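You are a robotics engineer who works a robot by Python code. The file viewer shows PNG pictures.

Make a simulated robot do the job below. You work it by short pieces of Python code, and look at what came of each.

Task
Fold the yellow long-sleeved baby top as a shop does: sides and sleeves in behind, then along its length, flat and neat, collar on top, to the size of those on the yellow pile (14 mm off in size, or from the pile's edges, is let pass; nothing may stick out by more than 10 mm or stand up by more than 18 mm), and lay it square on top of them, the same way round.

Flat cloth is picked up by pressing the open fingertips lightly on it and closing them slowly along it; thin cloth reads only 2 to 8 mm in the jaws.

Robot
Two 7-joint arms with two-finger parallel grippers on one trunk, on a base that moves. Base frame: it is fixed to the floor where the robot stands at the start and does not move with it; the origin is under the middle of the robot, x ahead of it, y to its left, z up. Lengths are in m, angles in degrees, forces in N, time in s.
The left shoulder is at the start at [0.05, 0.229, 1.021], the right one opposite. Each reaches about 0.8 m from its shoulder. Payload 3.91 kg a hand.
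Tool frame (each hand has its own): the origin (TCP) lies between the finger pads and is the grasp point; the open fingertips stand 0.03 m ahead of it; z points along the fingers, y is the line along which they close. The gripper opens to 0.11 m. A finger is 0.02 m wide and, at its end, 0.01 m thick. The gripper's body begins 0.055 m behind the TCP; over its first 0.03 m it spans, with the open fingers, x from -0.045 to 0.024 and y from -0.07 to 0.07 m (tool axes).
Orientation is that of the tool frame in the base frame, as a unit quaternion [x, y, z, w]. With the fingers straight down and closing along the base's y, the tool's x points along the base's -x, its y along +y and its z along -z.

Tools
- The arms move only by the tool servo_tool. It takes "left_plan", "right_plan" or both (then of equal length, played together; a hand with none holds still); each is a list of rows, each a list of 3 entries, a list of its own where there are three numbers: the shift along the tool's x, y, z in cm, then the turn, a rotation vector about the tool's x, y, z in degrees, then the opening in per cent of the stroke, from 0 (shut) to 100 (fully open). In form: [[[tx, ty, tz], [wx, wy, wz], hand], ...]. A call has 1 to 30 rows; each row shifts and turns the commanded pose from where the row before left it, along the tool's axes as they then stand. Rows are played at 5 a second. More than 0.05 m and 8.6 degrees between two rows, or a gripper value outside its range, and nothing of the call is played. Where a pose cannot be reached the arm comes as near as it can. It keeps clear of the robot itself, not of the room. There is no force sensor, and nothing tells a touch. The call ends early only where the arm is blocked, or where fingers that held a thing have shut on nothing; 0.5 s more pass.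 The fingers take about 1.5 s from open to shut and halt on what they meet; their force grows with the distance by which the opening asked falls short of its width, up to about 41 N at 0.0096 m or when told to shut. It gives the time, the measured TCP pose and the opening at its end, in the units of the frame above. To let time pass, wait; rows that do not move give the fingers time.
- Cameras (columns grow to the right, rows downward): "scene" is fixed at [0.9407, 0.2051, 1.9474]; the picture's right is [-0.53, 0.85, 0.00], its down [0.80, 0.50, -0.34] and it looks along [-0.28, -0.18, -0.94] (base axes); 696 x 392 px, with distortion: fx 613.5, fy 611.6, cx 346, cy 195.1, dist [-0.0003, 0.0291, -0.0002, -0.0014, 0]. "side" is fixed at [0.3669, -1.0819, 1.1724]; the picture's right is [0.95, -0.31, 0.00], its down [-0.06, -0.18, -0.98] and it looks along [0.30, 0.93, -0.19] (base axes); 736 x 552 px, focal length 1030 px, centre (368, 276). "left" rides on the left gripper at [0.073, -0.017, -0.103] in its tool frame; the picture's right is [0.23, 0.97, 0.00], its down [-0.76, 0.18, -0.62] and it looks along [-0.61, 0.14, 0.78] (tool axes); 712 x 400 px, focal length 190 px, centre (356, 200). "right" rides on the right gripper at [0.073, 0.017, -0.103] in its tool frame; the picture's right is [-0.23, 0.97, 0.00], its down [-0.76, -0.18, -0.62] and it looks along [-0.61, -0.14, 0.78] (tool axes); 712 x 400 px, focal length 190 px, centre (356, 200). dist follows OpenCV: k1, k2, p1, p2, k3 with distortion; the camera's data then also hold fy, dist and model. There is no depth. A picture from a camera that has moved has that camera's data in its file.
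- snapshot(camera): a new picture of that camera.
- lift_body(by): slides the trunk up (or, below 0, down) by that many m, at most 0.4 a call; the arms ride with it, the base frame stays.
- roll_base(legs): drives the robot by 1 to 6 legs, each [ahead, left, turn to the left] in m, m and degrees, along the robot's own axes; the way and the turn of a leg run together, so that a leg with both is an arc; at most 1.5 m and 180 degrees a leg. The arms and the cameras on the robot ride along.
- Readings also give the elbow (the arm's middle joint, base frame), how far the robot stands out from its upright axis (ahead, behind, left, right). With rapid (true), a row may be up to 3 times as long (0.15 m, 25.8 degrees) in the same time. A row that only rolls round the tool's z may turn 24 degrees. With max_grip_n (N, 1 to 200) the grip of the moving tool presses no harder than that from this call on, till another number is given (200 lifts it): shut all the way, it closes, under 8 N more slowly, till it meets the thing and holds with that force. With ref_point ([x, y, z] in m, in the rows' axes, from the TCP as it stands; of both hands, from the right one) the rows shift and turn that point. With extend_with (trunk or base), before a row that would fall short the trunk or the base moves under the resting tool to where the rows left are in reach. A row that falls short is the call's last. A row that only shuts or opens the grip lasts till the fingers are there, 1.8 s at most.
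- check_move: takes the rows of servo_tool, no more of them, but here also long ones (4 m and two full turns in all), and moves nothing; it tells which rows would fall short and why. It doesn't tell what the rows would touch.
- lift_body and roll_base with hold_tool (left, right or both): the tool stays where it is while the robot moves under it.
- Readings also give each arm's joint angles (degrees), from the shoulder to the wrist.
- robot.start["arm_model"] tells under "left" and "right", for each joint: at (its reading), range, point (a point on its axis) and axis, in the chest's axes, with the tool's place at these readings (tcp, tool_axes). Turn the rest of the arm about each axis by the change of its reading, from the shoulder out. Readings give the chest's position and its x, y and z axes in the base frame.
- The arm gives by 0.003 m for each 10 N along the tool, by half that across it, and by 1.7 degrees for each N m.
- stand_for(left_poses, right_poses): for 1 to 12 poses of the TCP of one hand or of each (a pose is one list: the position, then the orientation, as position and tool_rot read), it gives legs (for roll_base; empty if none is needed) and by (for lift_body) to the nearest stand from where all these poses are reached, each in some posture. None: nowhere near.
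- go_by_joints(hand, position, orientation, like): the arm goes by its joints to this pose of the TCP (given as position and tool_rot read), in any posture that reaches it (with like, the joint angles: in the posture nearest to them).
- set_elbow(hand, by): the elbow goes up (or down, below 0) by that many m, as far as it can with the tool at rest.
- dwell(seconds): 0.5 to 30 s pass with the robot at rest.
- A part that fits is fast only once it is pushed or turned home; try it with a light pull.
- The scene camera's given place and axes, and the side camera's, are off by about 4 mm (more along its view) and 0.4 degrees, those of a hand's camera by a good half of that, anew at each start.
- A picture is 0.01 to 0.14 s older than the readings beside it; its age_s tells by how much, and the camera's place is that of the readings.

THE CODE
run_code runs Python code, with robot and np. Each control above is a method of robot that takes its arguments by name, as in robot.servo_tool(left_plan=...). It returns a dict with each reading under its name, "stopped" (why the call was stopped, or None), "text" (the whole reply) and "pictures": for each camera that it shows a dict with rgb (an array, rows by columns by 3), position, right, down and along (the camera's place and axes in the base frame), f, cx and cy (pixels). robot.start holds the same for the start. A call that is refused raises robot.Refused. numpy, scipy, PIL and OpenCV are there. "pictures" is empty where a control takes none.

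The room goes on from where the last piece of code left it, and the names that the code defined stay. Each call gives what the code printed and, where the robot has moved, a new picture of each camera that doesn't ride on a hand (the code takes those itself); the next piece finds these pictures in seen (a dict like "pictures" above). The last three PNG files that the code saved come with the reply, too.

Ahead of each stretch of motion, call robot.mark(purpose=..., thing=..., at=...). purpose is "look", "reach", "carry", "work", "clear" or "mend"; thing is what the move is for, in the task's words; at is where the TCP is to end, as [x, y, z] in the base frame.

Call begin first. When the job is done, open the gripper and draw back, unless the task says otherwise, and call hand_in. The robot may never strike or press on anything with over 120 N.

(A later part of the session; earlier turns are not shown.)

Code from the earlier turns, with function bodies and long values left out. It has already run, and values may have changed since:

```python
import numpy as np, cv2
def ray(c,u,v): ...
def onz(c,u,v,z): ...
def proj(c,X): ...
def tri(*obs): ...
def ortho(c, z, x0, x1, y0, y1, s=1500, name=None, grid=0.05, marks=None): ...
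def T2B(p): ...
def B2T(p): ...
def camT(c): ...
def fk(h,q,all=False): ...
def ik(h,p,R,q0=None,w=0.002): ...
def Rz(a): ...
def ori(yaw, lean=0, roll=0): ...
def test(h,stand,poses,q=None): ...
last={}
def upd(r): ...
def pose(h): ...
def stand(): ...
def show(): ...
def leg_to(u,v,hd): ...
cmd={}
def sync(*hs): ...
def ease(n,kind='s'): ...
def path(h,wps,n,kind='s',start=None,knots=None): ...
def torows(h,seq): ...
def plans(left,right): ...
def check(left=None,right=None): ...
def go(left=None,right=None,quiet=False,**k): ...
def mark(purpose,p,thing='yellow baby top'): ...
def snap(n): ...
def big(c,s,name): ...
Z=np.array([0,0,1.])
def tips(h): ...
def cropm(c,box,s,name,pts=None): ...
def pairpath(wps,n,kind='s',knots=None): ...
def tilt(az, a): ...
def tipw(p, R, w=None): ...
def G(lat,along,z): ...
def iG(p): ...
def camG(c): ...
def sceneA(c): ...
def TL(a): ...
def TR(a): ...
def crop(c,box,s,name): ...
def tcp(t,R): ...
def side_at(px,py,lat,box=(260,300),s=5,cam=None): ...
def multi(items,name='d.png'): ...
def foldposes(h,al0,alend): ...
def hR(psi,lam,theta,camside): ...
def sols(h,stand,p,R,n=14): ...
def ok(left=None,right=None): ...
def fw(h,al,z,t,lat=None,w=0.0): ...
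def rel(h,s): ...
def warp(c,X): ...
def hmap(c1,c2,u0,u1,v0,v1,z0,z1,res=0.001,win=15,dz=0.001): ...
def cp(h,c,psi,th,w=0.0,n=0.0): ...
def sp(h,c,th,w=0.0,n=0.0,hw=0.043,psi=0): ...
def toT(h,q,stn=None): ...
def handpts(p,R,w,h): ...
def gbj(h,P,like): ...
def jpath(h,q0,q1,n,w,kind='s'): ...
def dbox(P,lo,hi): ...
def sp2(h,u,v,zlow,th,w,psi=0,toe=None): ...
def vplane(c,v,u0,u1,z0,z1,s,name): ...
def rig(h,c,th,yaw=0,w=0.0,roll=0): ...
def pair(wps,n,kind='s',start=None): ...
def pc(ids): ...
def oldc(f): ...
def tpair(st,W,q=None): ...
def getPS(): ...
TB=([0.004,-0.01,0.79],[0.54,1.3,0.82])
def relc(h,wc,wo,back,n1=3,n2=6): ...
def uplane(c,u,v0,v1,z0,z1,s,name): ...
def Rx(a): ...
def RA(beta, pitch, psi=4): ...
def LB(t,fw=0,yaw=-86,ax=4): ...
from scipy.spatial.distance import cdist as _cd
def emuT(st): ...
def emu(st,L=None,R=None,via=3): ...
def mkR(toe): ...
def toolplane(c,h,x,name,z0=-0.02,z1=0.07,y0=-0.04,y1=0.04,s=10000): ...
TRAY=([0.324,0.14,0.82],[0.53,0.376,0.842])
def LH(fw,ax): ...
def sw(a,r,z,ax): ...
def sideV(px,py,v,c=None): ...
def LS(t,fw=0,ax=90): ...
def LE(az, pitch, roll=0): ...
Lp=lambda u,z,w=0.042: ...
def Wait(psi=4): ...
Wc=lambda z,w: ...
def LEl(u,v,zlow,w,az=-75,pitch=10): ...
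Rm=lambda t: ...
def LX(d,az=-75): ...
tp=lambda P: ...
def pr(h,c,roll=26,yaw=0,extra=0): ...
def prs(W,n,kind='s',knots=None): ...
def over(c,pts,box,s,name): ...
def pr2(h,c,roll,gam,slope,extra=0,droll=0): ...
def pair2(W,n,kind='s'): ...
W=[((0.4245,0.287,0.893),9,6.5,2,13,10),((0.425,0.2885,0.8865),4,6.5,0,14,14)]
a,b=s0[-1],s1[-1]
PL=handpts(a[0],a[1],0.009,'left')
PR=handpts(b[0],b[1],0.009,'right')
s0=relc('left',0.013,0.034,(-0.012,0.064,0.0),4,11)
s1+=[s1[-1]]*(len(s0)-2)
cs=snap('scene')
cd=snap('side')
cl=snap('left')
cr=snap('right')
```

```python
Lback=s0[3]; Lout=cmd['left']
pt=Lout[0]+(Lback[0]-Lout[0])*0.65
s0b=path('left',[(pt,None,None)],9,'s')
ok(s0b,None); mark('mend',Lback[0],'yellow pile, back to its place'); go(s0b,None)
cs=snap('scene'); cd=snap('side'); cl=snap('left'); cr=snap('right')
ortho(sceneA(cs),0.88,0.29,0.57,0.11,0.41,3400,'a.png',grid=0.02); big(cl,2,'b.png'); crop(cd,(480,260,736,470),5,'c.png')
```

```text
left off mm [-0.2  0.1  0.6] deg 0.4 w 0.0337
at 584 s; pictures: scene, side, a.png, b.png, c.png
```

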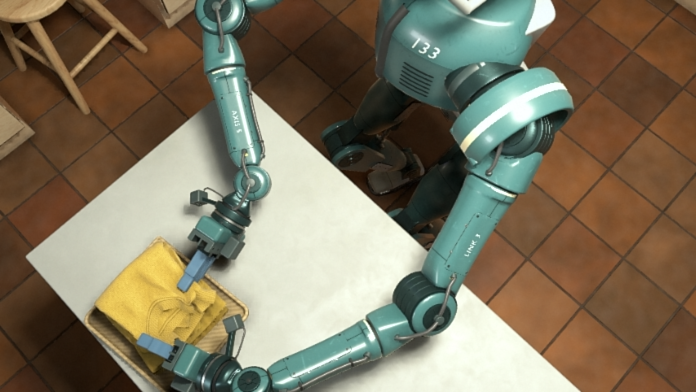

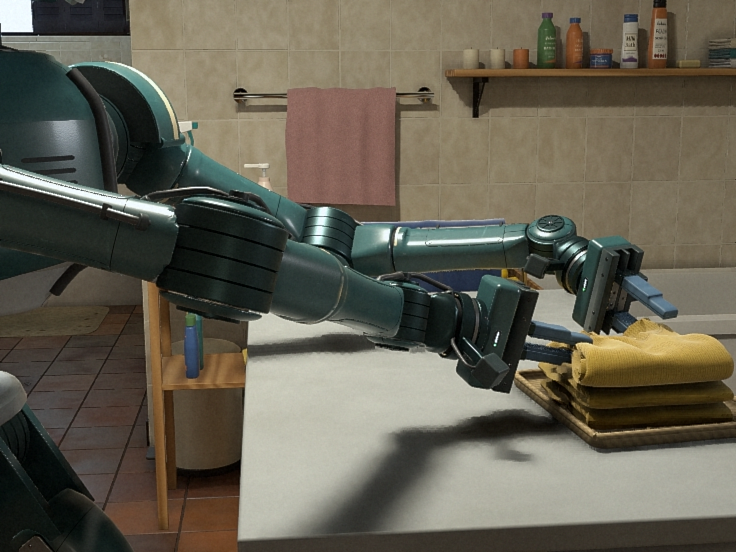

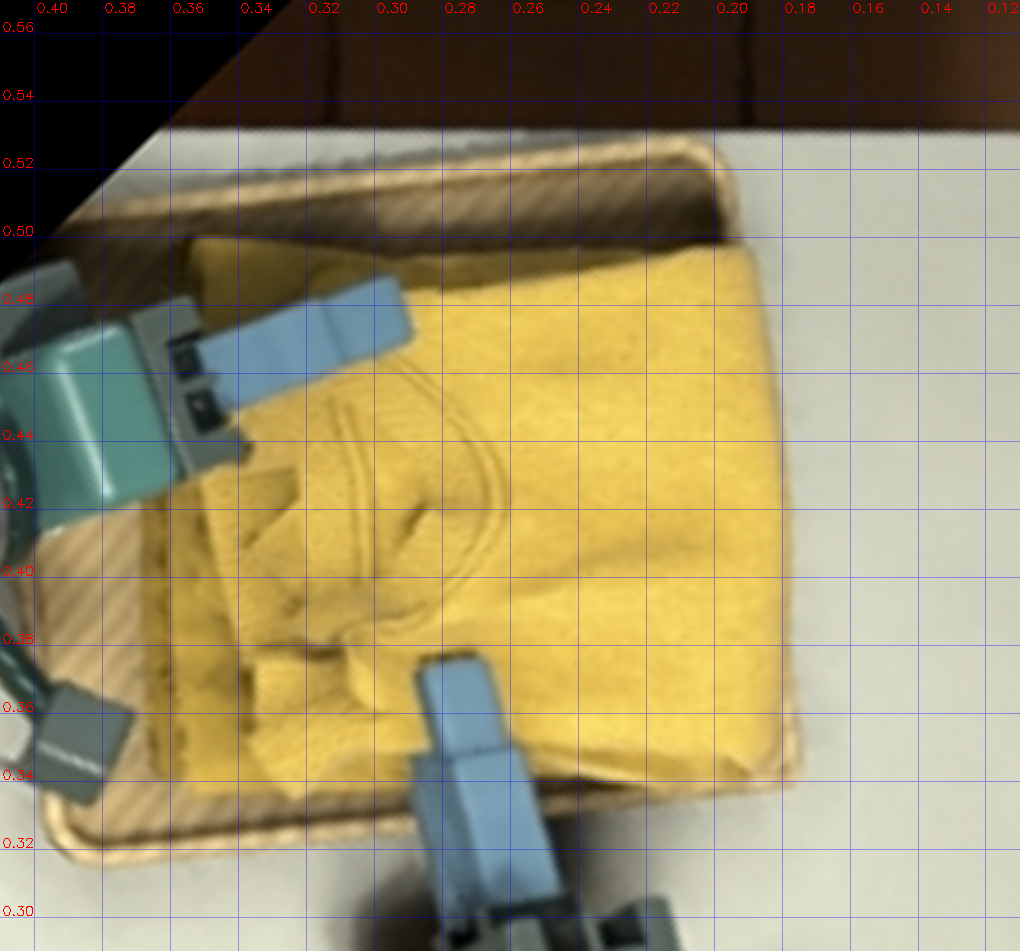

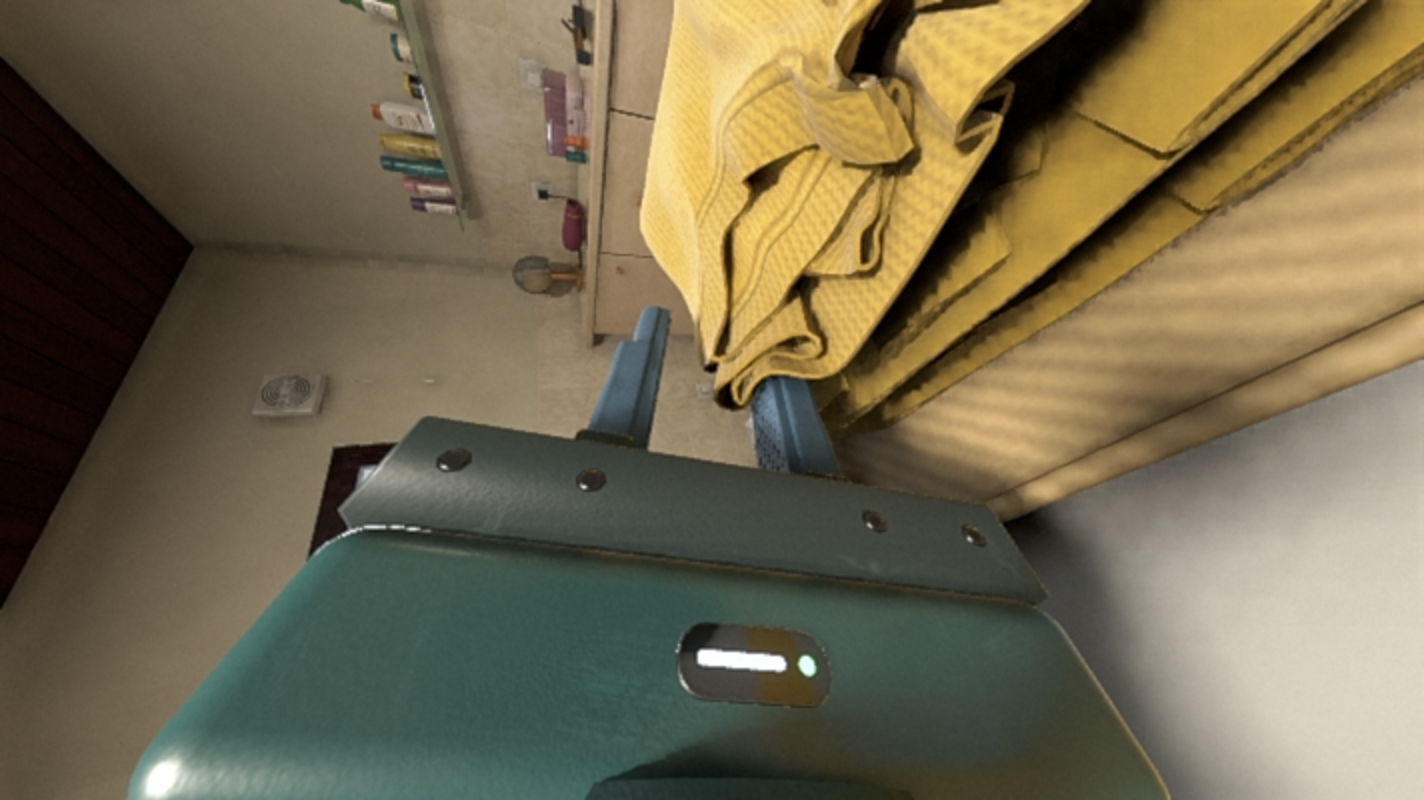

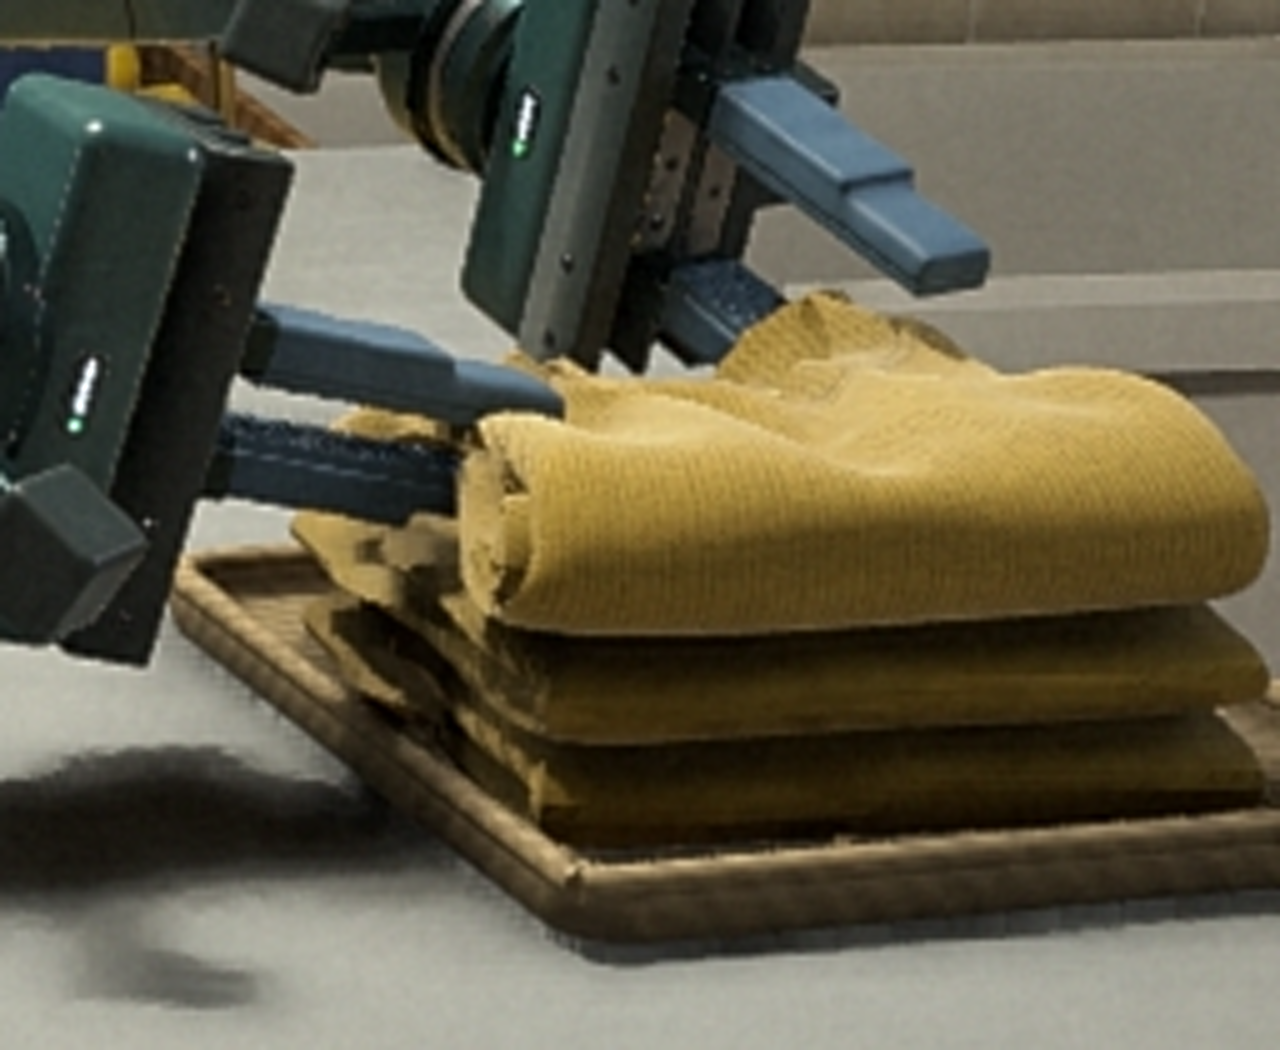

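```python
print(np.round(tips('left'),4),cl['position'])
vplane(cl,0.348,0.34,0.52,0.84,0.95,6500,'a.png')
ortho(cl,0.897,0.33,0.52,0.22,0.38,6000,'b.png',grid=0.01)
ortho(sceneA(cs),0.897,0.33,0.52,0.22,0.38,6000,'c.png',grid=0.01,marks=tips('left'))
```

```text
[[0.4857 0.3116 0.9164]
 [0.467  0.3044 0.9157]
 [0.4865 0.3086 0.9259]
 [0.4678 0.3014 0.9252]
 [0.483  0.3217 0.8844]
 [0.4643 0.3145 0.8837]
 [0.4822 0.3247 0.8749]
 [0.4635 0.3175 0.8742]] [0.3604861  0.40035927 0.9545    ]
Traceback (most recent call last):
  File "code223", line 5, in <module>
    ortho(sceneA(cs),0.897,0.33,0.52,0.22,0.38,6000,'c.png',grid=0.01,marks=tips('left'))
    ~~~~~^^^^^^^^^^^^^^^^^^^^^^^^^^^^^^^^^^^^^^^^^^^^^^^^^^^^^^^^^^^^^^^^^^^^^^^^^^^^^^^^
  File "code3", line 19, in ortho
    for m in marks or []:
             ^^^^^^^^^^^
ValueError: The truth value of an array with more than one element is ambiguous. Use a.any() or a.all()
at 584 s; pictures: a.png, b.png
```

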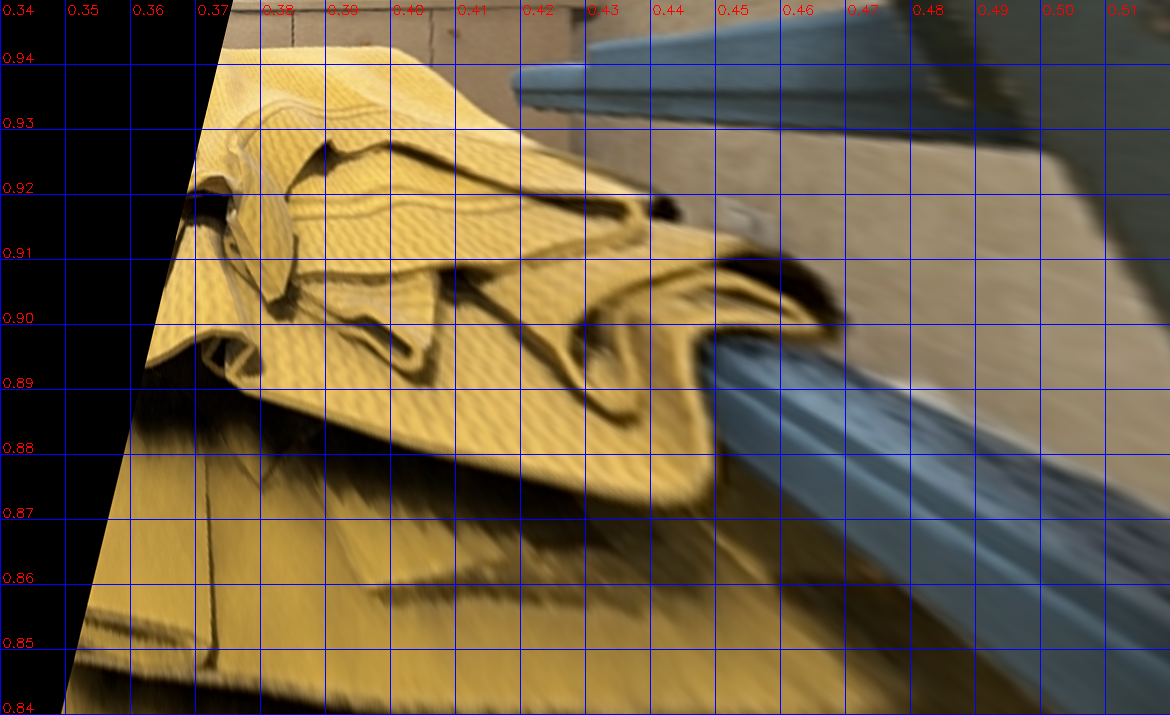

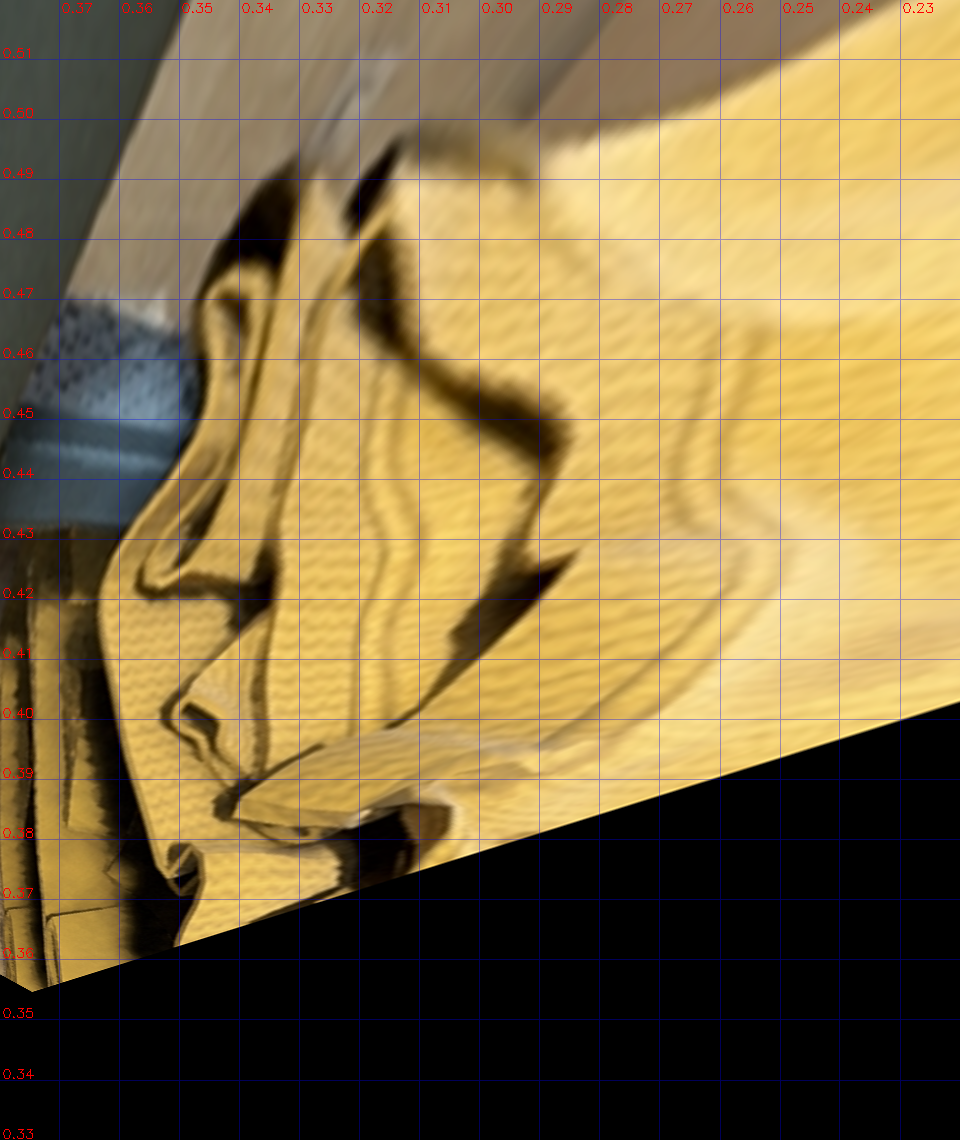

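```python
p,R,_=cmd['left']
s0=[(p+Z*0.001,R,0.016),(p+Z*0.001,R,0.0)]
mark('mend',p,'folded yellow baby top'); go(s0,None,max_grip_n=15)
if last['left_grip_width']>0.013: upd(robot.dwell(seconds=0.6))
print(last['left_grip_width'],np.round(tp(cmd['left']),4),np.round(tp(cmd['right']),4))
cl=snap('left'); big(cl,2,'b.png')
```

```text
left off mm [-0.3 -0.8  0.5] deg 0.1 w 0.0071
0.0071 [0.4754 0.313  0.9006] [0.3712 0.2833 0.8854]
at 587 s; pictures: scene, side, b.png
```

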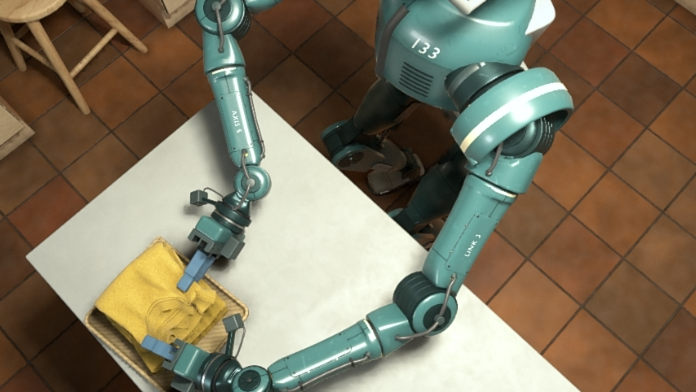

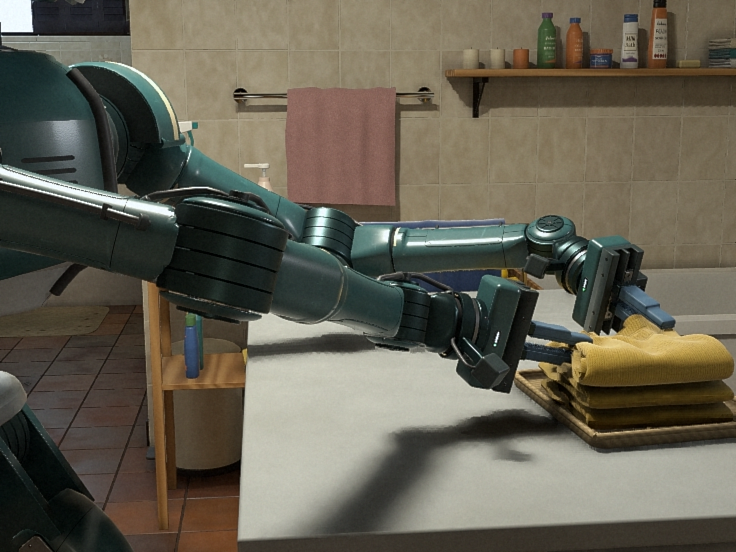

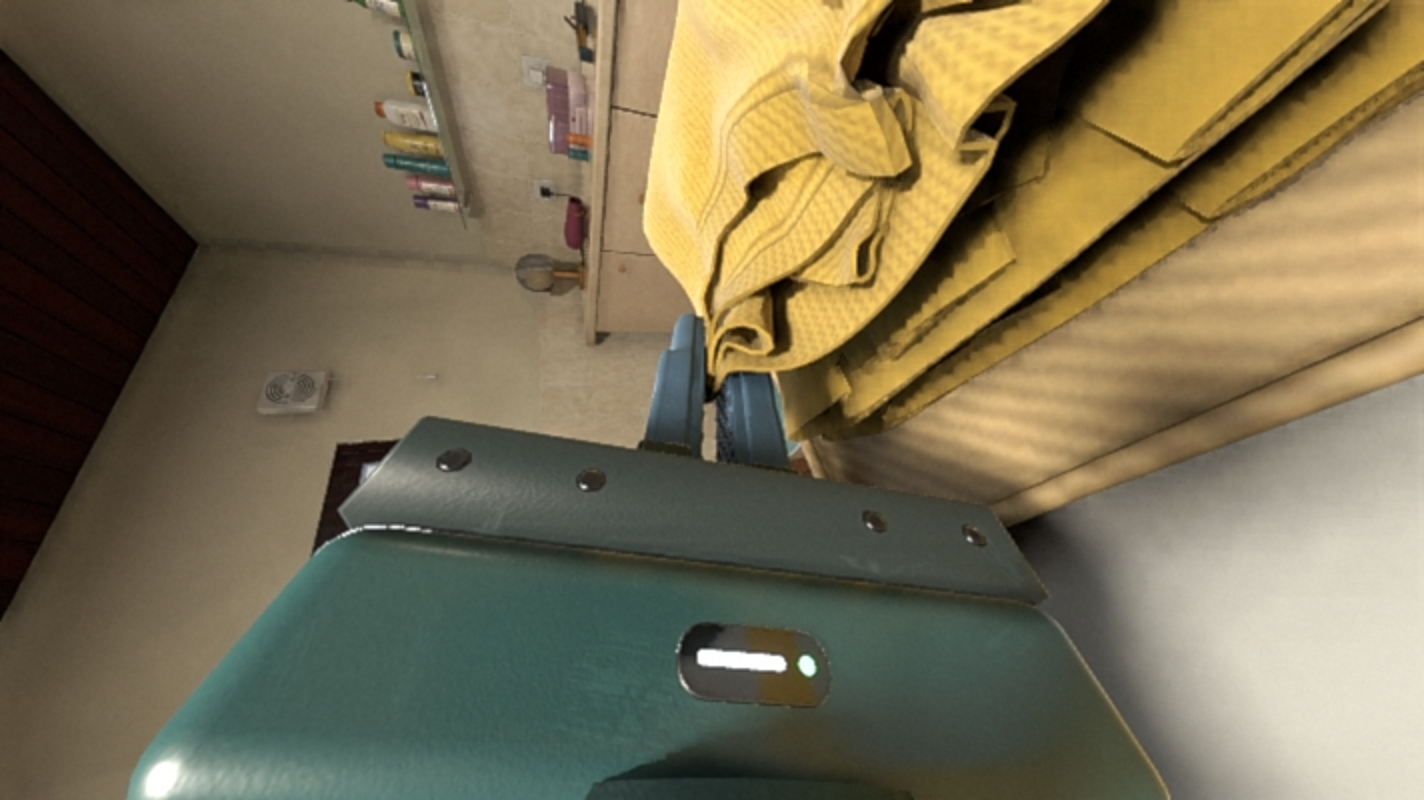

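```python
s0=path('left',[tipw((0.496,0.315,0.895),cmd['left'][1],0.0)],8,'s')
s1=path('right',[(cmd['right'][0]+np.array([0,0.001,0.004]),None,0.0),tipw((0.371,0.296,0.890),cmd['right'][1],0.0)],8,'s')
ok(s0,s1); mark('mend',s0[-1][0],'folded yellow baby top'); go(s0,s1)
cs=snap('scene'); cd=snap('side'); cl=snap('left'); cr=snap('right')
ortho(sceneA(cs),0.885,0.29,0.57,0.11,0.41,3400,'a.png',grid=0.02); big(cl,2,'b.png'); crop(cd,(480,260,736,470),5,'c.png')
```

```text
left off mm [ 0.4  0.4 -0. ] deg 0.2 w 0.0062
right off mm [-0.2 -0.6  0.4] deg 0.1 w 0.0092
at 590 s; pictures: scene, side, a.png, b.png, c.png
```

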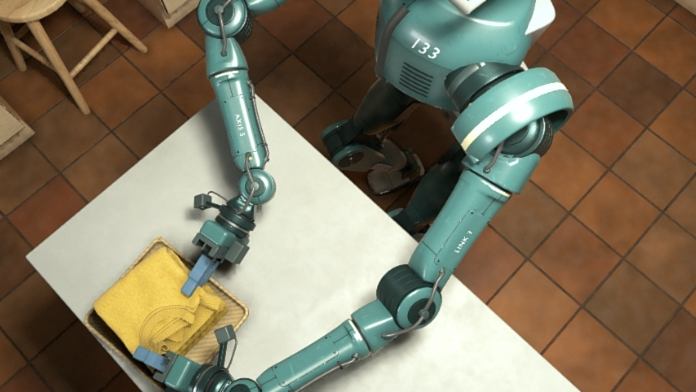

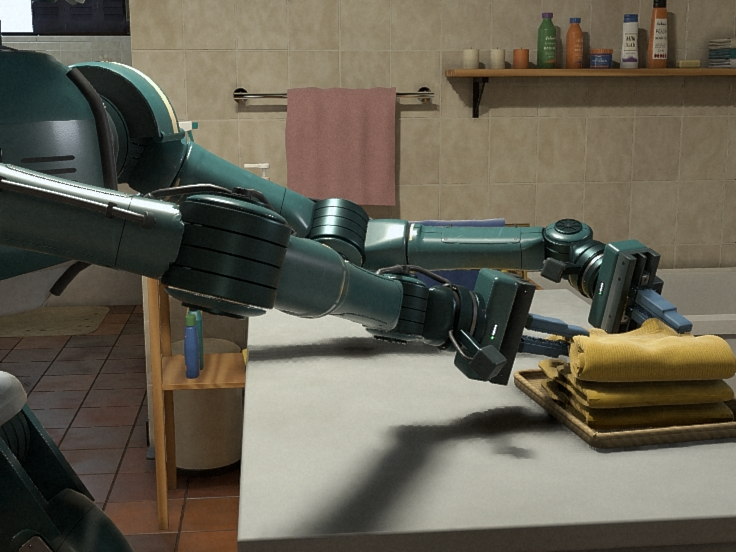

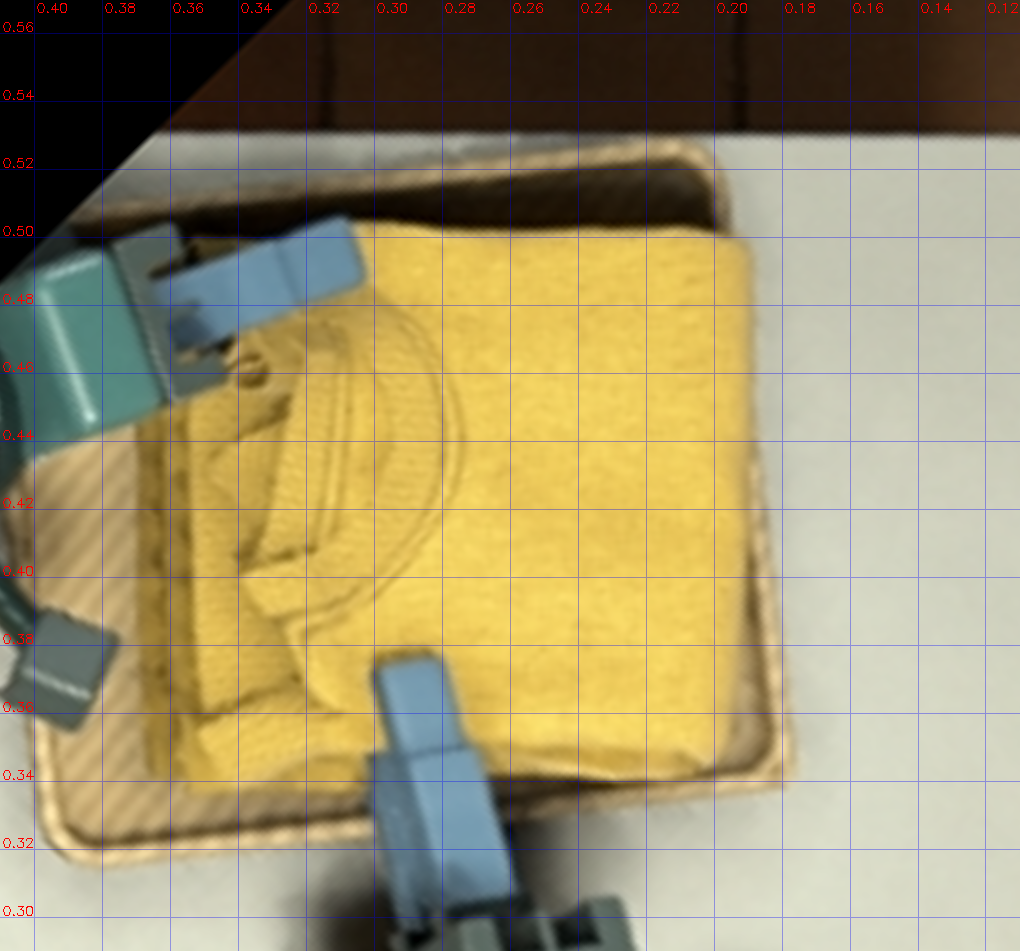

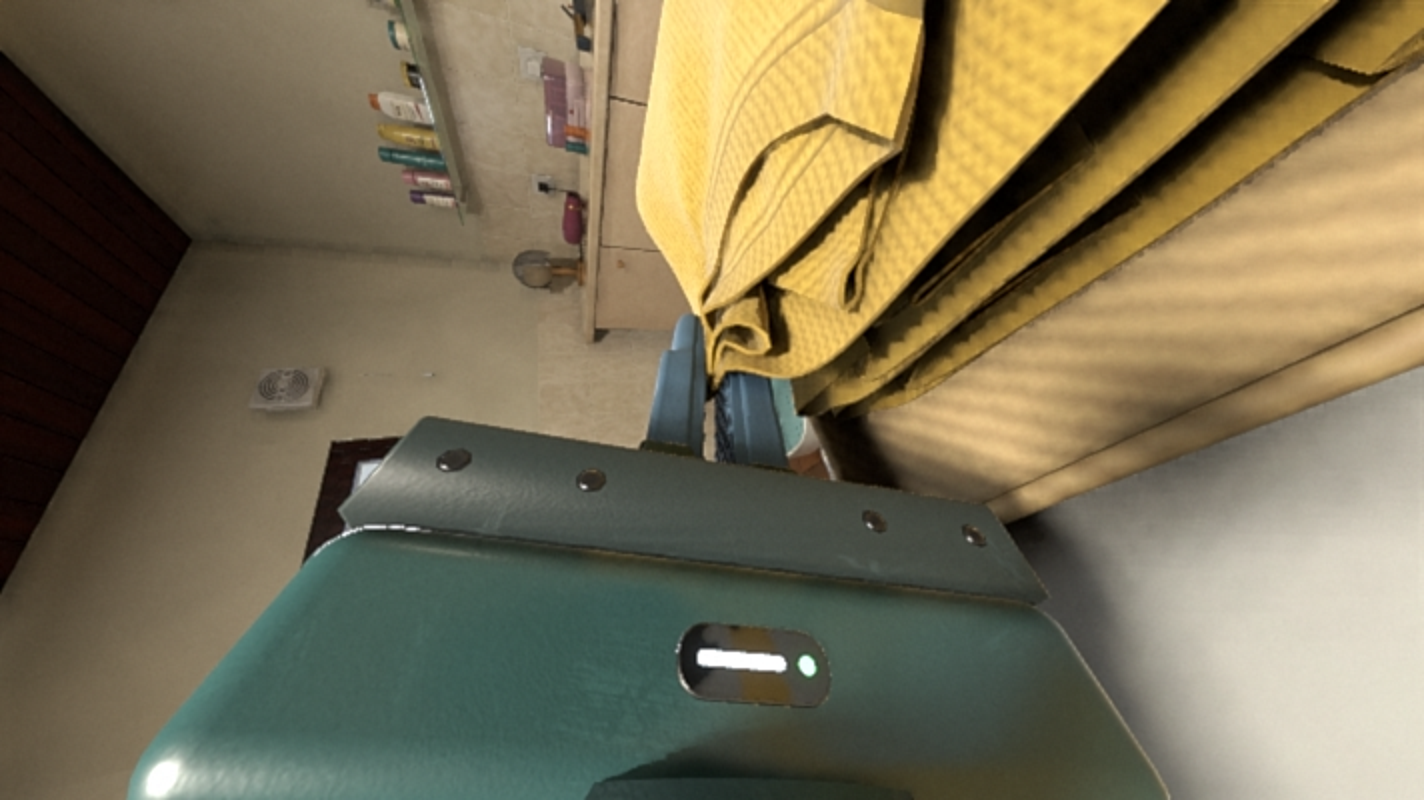

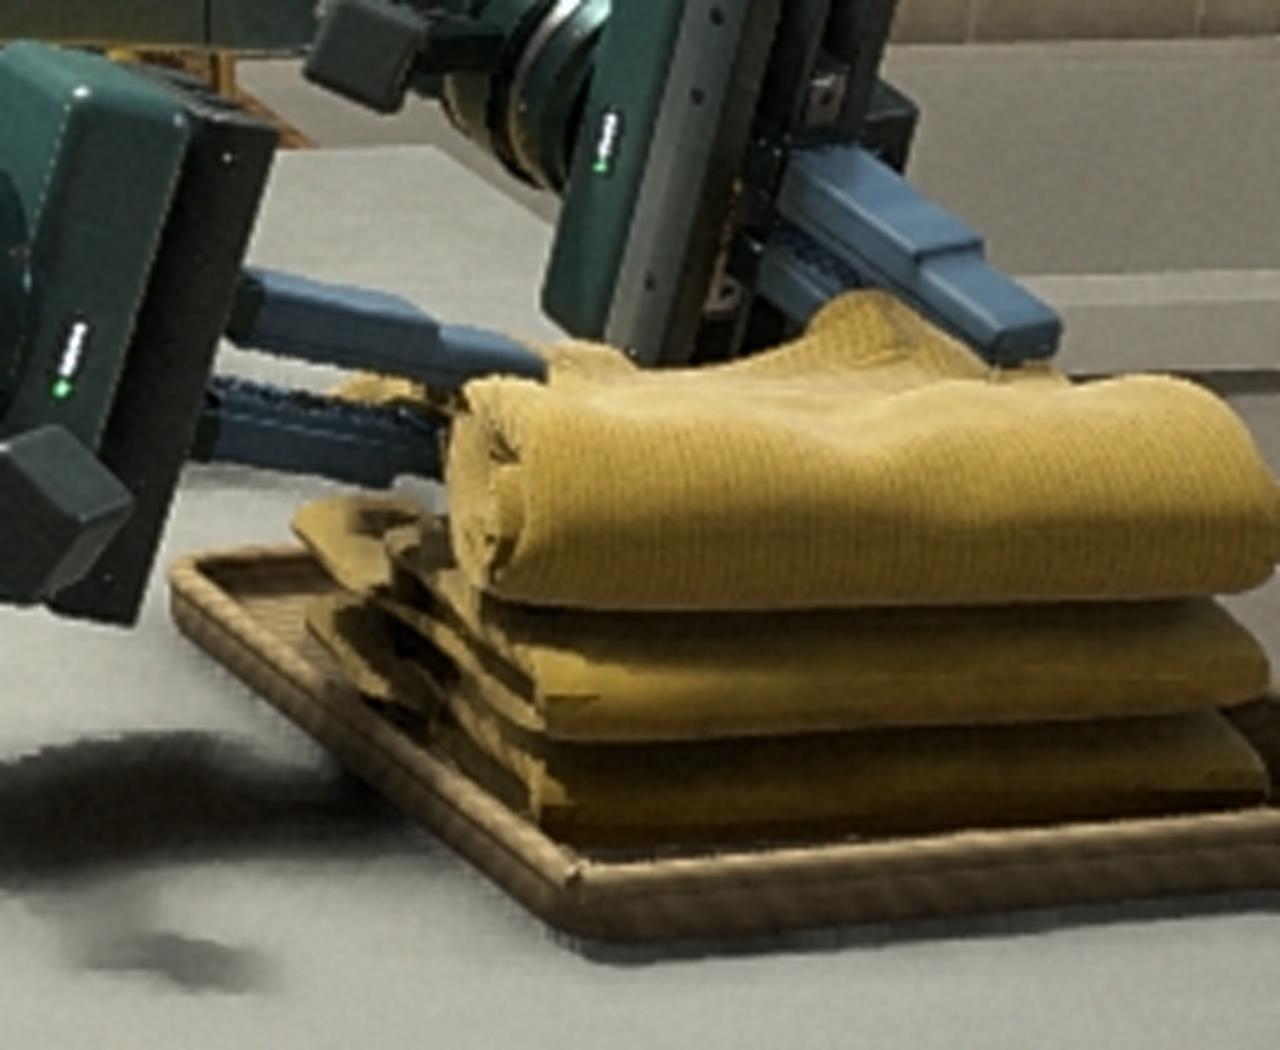

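```python
p,R,_=cmd['left']; up=-R[:,1] if R[2,1]<0 else R[:,1]
p1=p+up*0.0095
s0=[(p+up*0.003,R,0.013),(p+up*0.0065,R,0.018),(p1,R,0.024),(p1,R,0.024)]
s0+=path('left',[(p1+np.array([0.020,0.004,0.0]),R,0.024),(p1+np.array([0.032,0.020,0.0]),R,0.024)],9,'s',start=s0[-1])
print(min(handpts(*a,'left')[:48][:,2].min() for a in s0))
ok(s0,None); mark('clear',s0[-1][0],'folded yellow baby top'); go(s0,None); print(np.round(tips('left')[:,2].min(),4))
cs=snap('scene'); cd=snap('side'); cl=snap('left'); cr=snap('right')
ortho(sceneA(cs),0.885,0.29,0.57,0.11,0.41,3400,'a.png',grid=0.02); big(cl,2,'b.png'); crop(cd,(480,260,736,470),5,'c.png')
```

```text
0.877981893646517
Traceback (most recent call last):
  File "code226", line 7, in <module>
    ok(s0,None); mark('clear',s0[-1][0],'folded yellow baby top'); go(s0,None); print(np.round(tips('left')[:,2].min(),4))
    ~~^^^^^^^^^
  File "code84", line 4, in ok
    if 'every row is in reach' not in t: raise RuntimeError(t)
                                         ^^^^^^^^^^^^^^^^^^^^^
RuntimeError: left hand would fall short: row 11, 13 (row 11: the arm is stretched; short by 0.004 m and 0.0 degrees; the last pose is in reach with the trunk moved by -0.05 m; with extend_with the robot looks for a place from which the rows are in reach)
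at 590 s; pictures: scene, side
```

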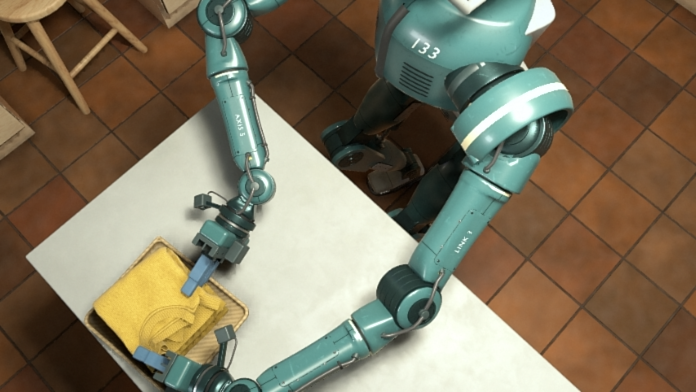

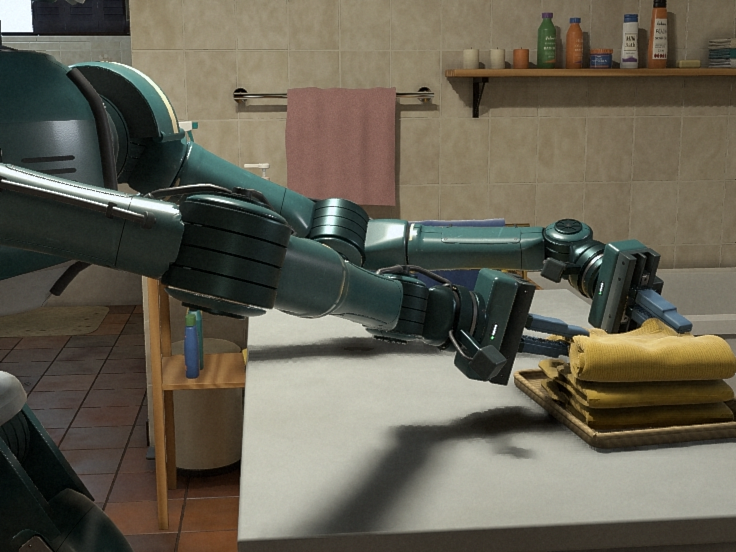

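```python
t1=p1+0.03*R[:,2]
s0=[(p+up*0.003,R,0.013),(p+up*0.0065,R,0.018),(p1,R,0.024),(p1,R,0.024)]
s0+=path('left',[tipw(t1+np.array([0.020,0.004,0.0]),Rz(3.5)@R,0.024),tipw(t1+np.array([0.032,0.022,0.0]),Rz(7)@R,0.024),tipw(t1+np.array([0.030,0.040,0.002]),Rz(7)@R,0.024)],11,'s',start=s0[-1])
ok(s0,None); mark('clear',s0[-1][0],'folded yellow baby top'); go(s0,None); print(np.round(tips('left')[:,2].min(),4))
cs=snap('scene'); cd=snap('side'); cl=snap('left'); cr=snap('right')
ortho(sceneA(cs),0.885,0.29,0.57,0.11,0.41,3400,'a.png',grid=0.02); big(cl,2,'b.png'); crop(cd,(480,260,736,470),5,'c.png')
```

```text
left off mm [0.7 0.8 0. ] deg 0.2 w 0.0242
0.8847
at 593 s; pictures: scene, side, a.png, b.png, c.png
```

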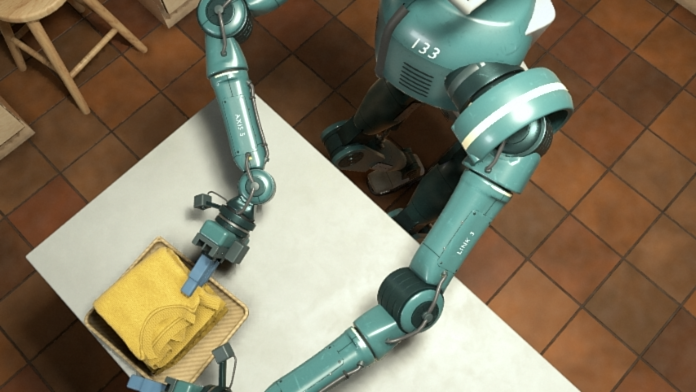

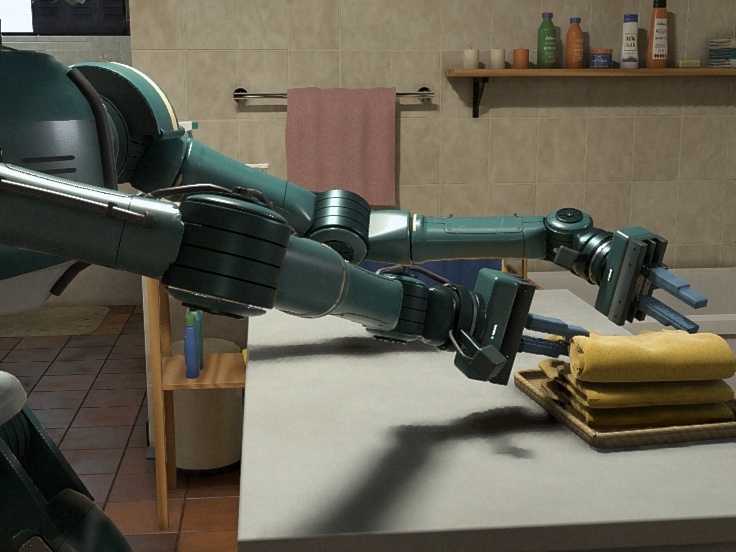

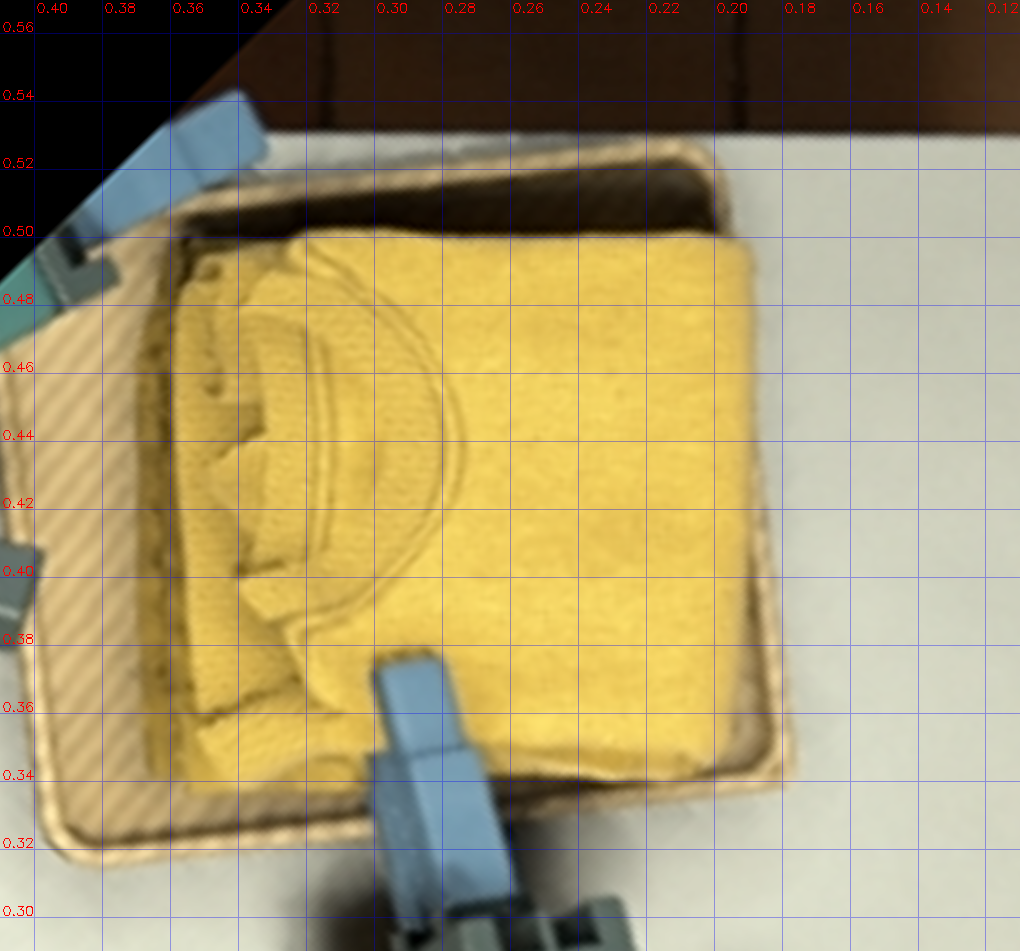

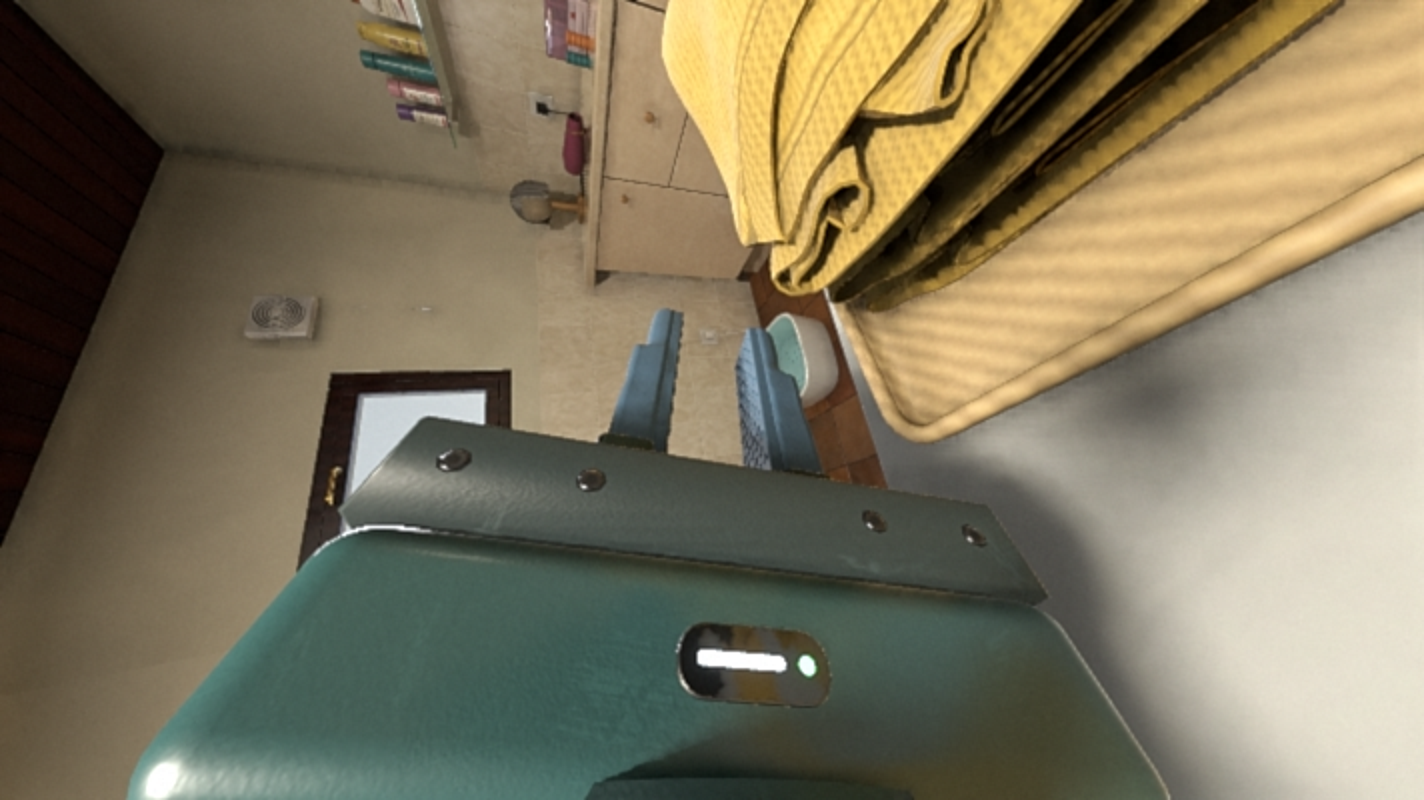

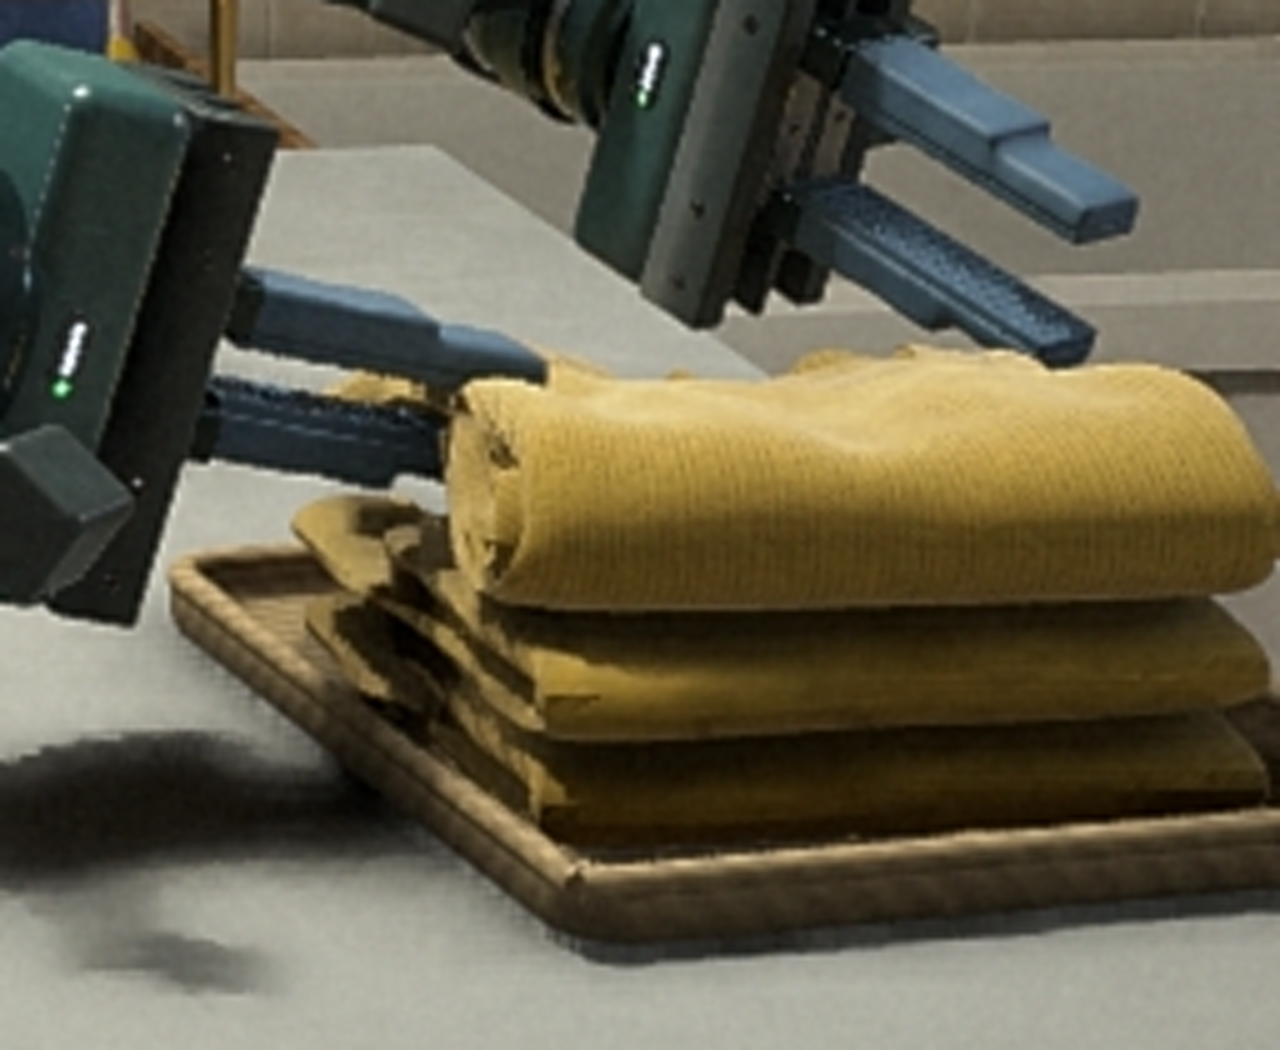

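```python
p,R,_=cmd['right']; up=-R[:,1] if R[2,1]<0 else R[:,1]
p1=p+up*0.0090; bk=-np.array([R[0,2],R[1,2],0]); bk/=np.linalg.norm(bk)
s1=[(p+up*0.003,R,0.014),(p+up*0.0062,R,0.020),(p1,R,0.026),(p1,R,0.026)]
s1+=path('right',[(p1+bk*0.034,R,0.026),(p1+bk*0.056+Z*0.012,R,0.026)],10,'s',start=s1[-1])
Lh=tipw((0.485,0.335,0.975),Rz(4)@Rx(12)@cmd['left'][1],0.024)
s0=[cmd['left']]*2+path('left',[tipw((0.520,0.360,0.945),Rx(4)@cmd['left'][1],0.024),Lh],12,'s')
print(min(dbox(handpts(*b,'right'),*TB) for b in s1),min(_cd(handpts(*a,'left'),handpts(*b,'right')).min() for a,b in zip(s0,s1)),min(handpts(*a,'left')[:,2].min() for a in s0[-5:]))
ok(s0,s1); mark('clear',s1[-1][0],'folded yellow baby top'); go(s0,s1)
cs=snap('scene'); cd=snap('side'); cl=snap('left'); cr=snap('right')
ortho(sceneA(cs),0.885,0.29,0.57,0.11,0.41,3400,'a.png',grid=0.02); uplane(cr,0.352,0.15,0.38,0.82,0.93,5600,'b.png'); vplane(cd,0.215,0.29,0.51,0.82,0.94,5600,'c.png')
```

```text
0.023816744670262846 0.10250324652957109 0.9321242079766314
left off mm [ 0.8  0.3 -0.2] deg 0.1 w 0.0242
right off mm [-0.3 -0.5  0.8] deg 0.1 w 0.0263
at 596 s; pictures: scene, side, a.png, b.png, c.png
```

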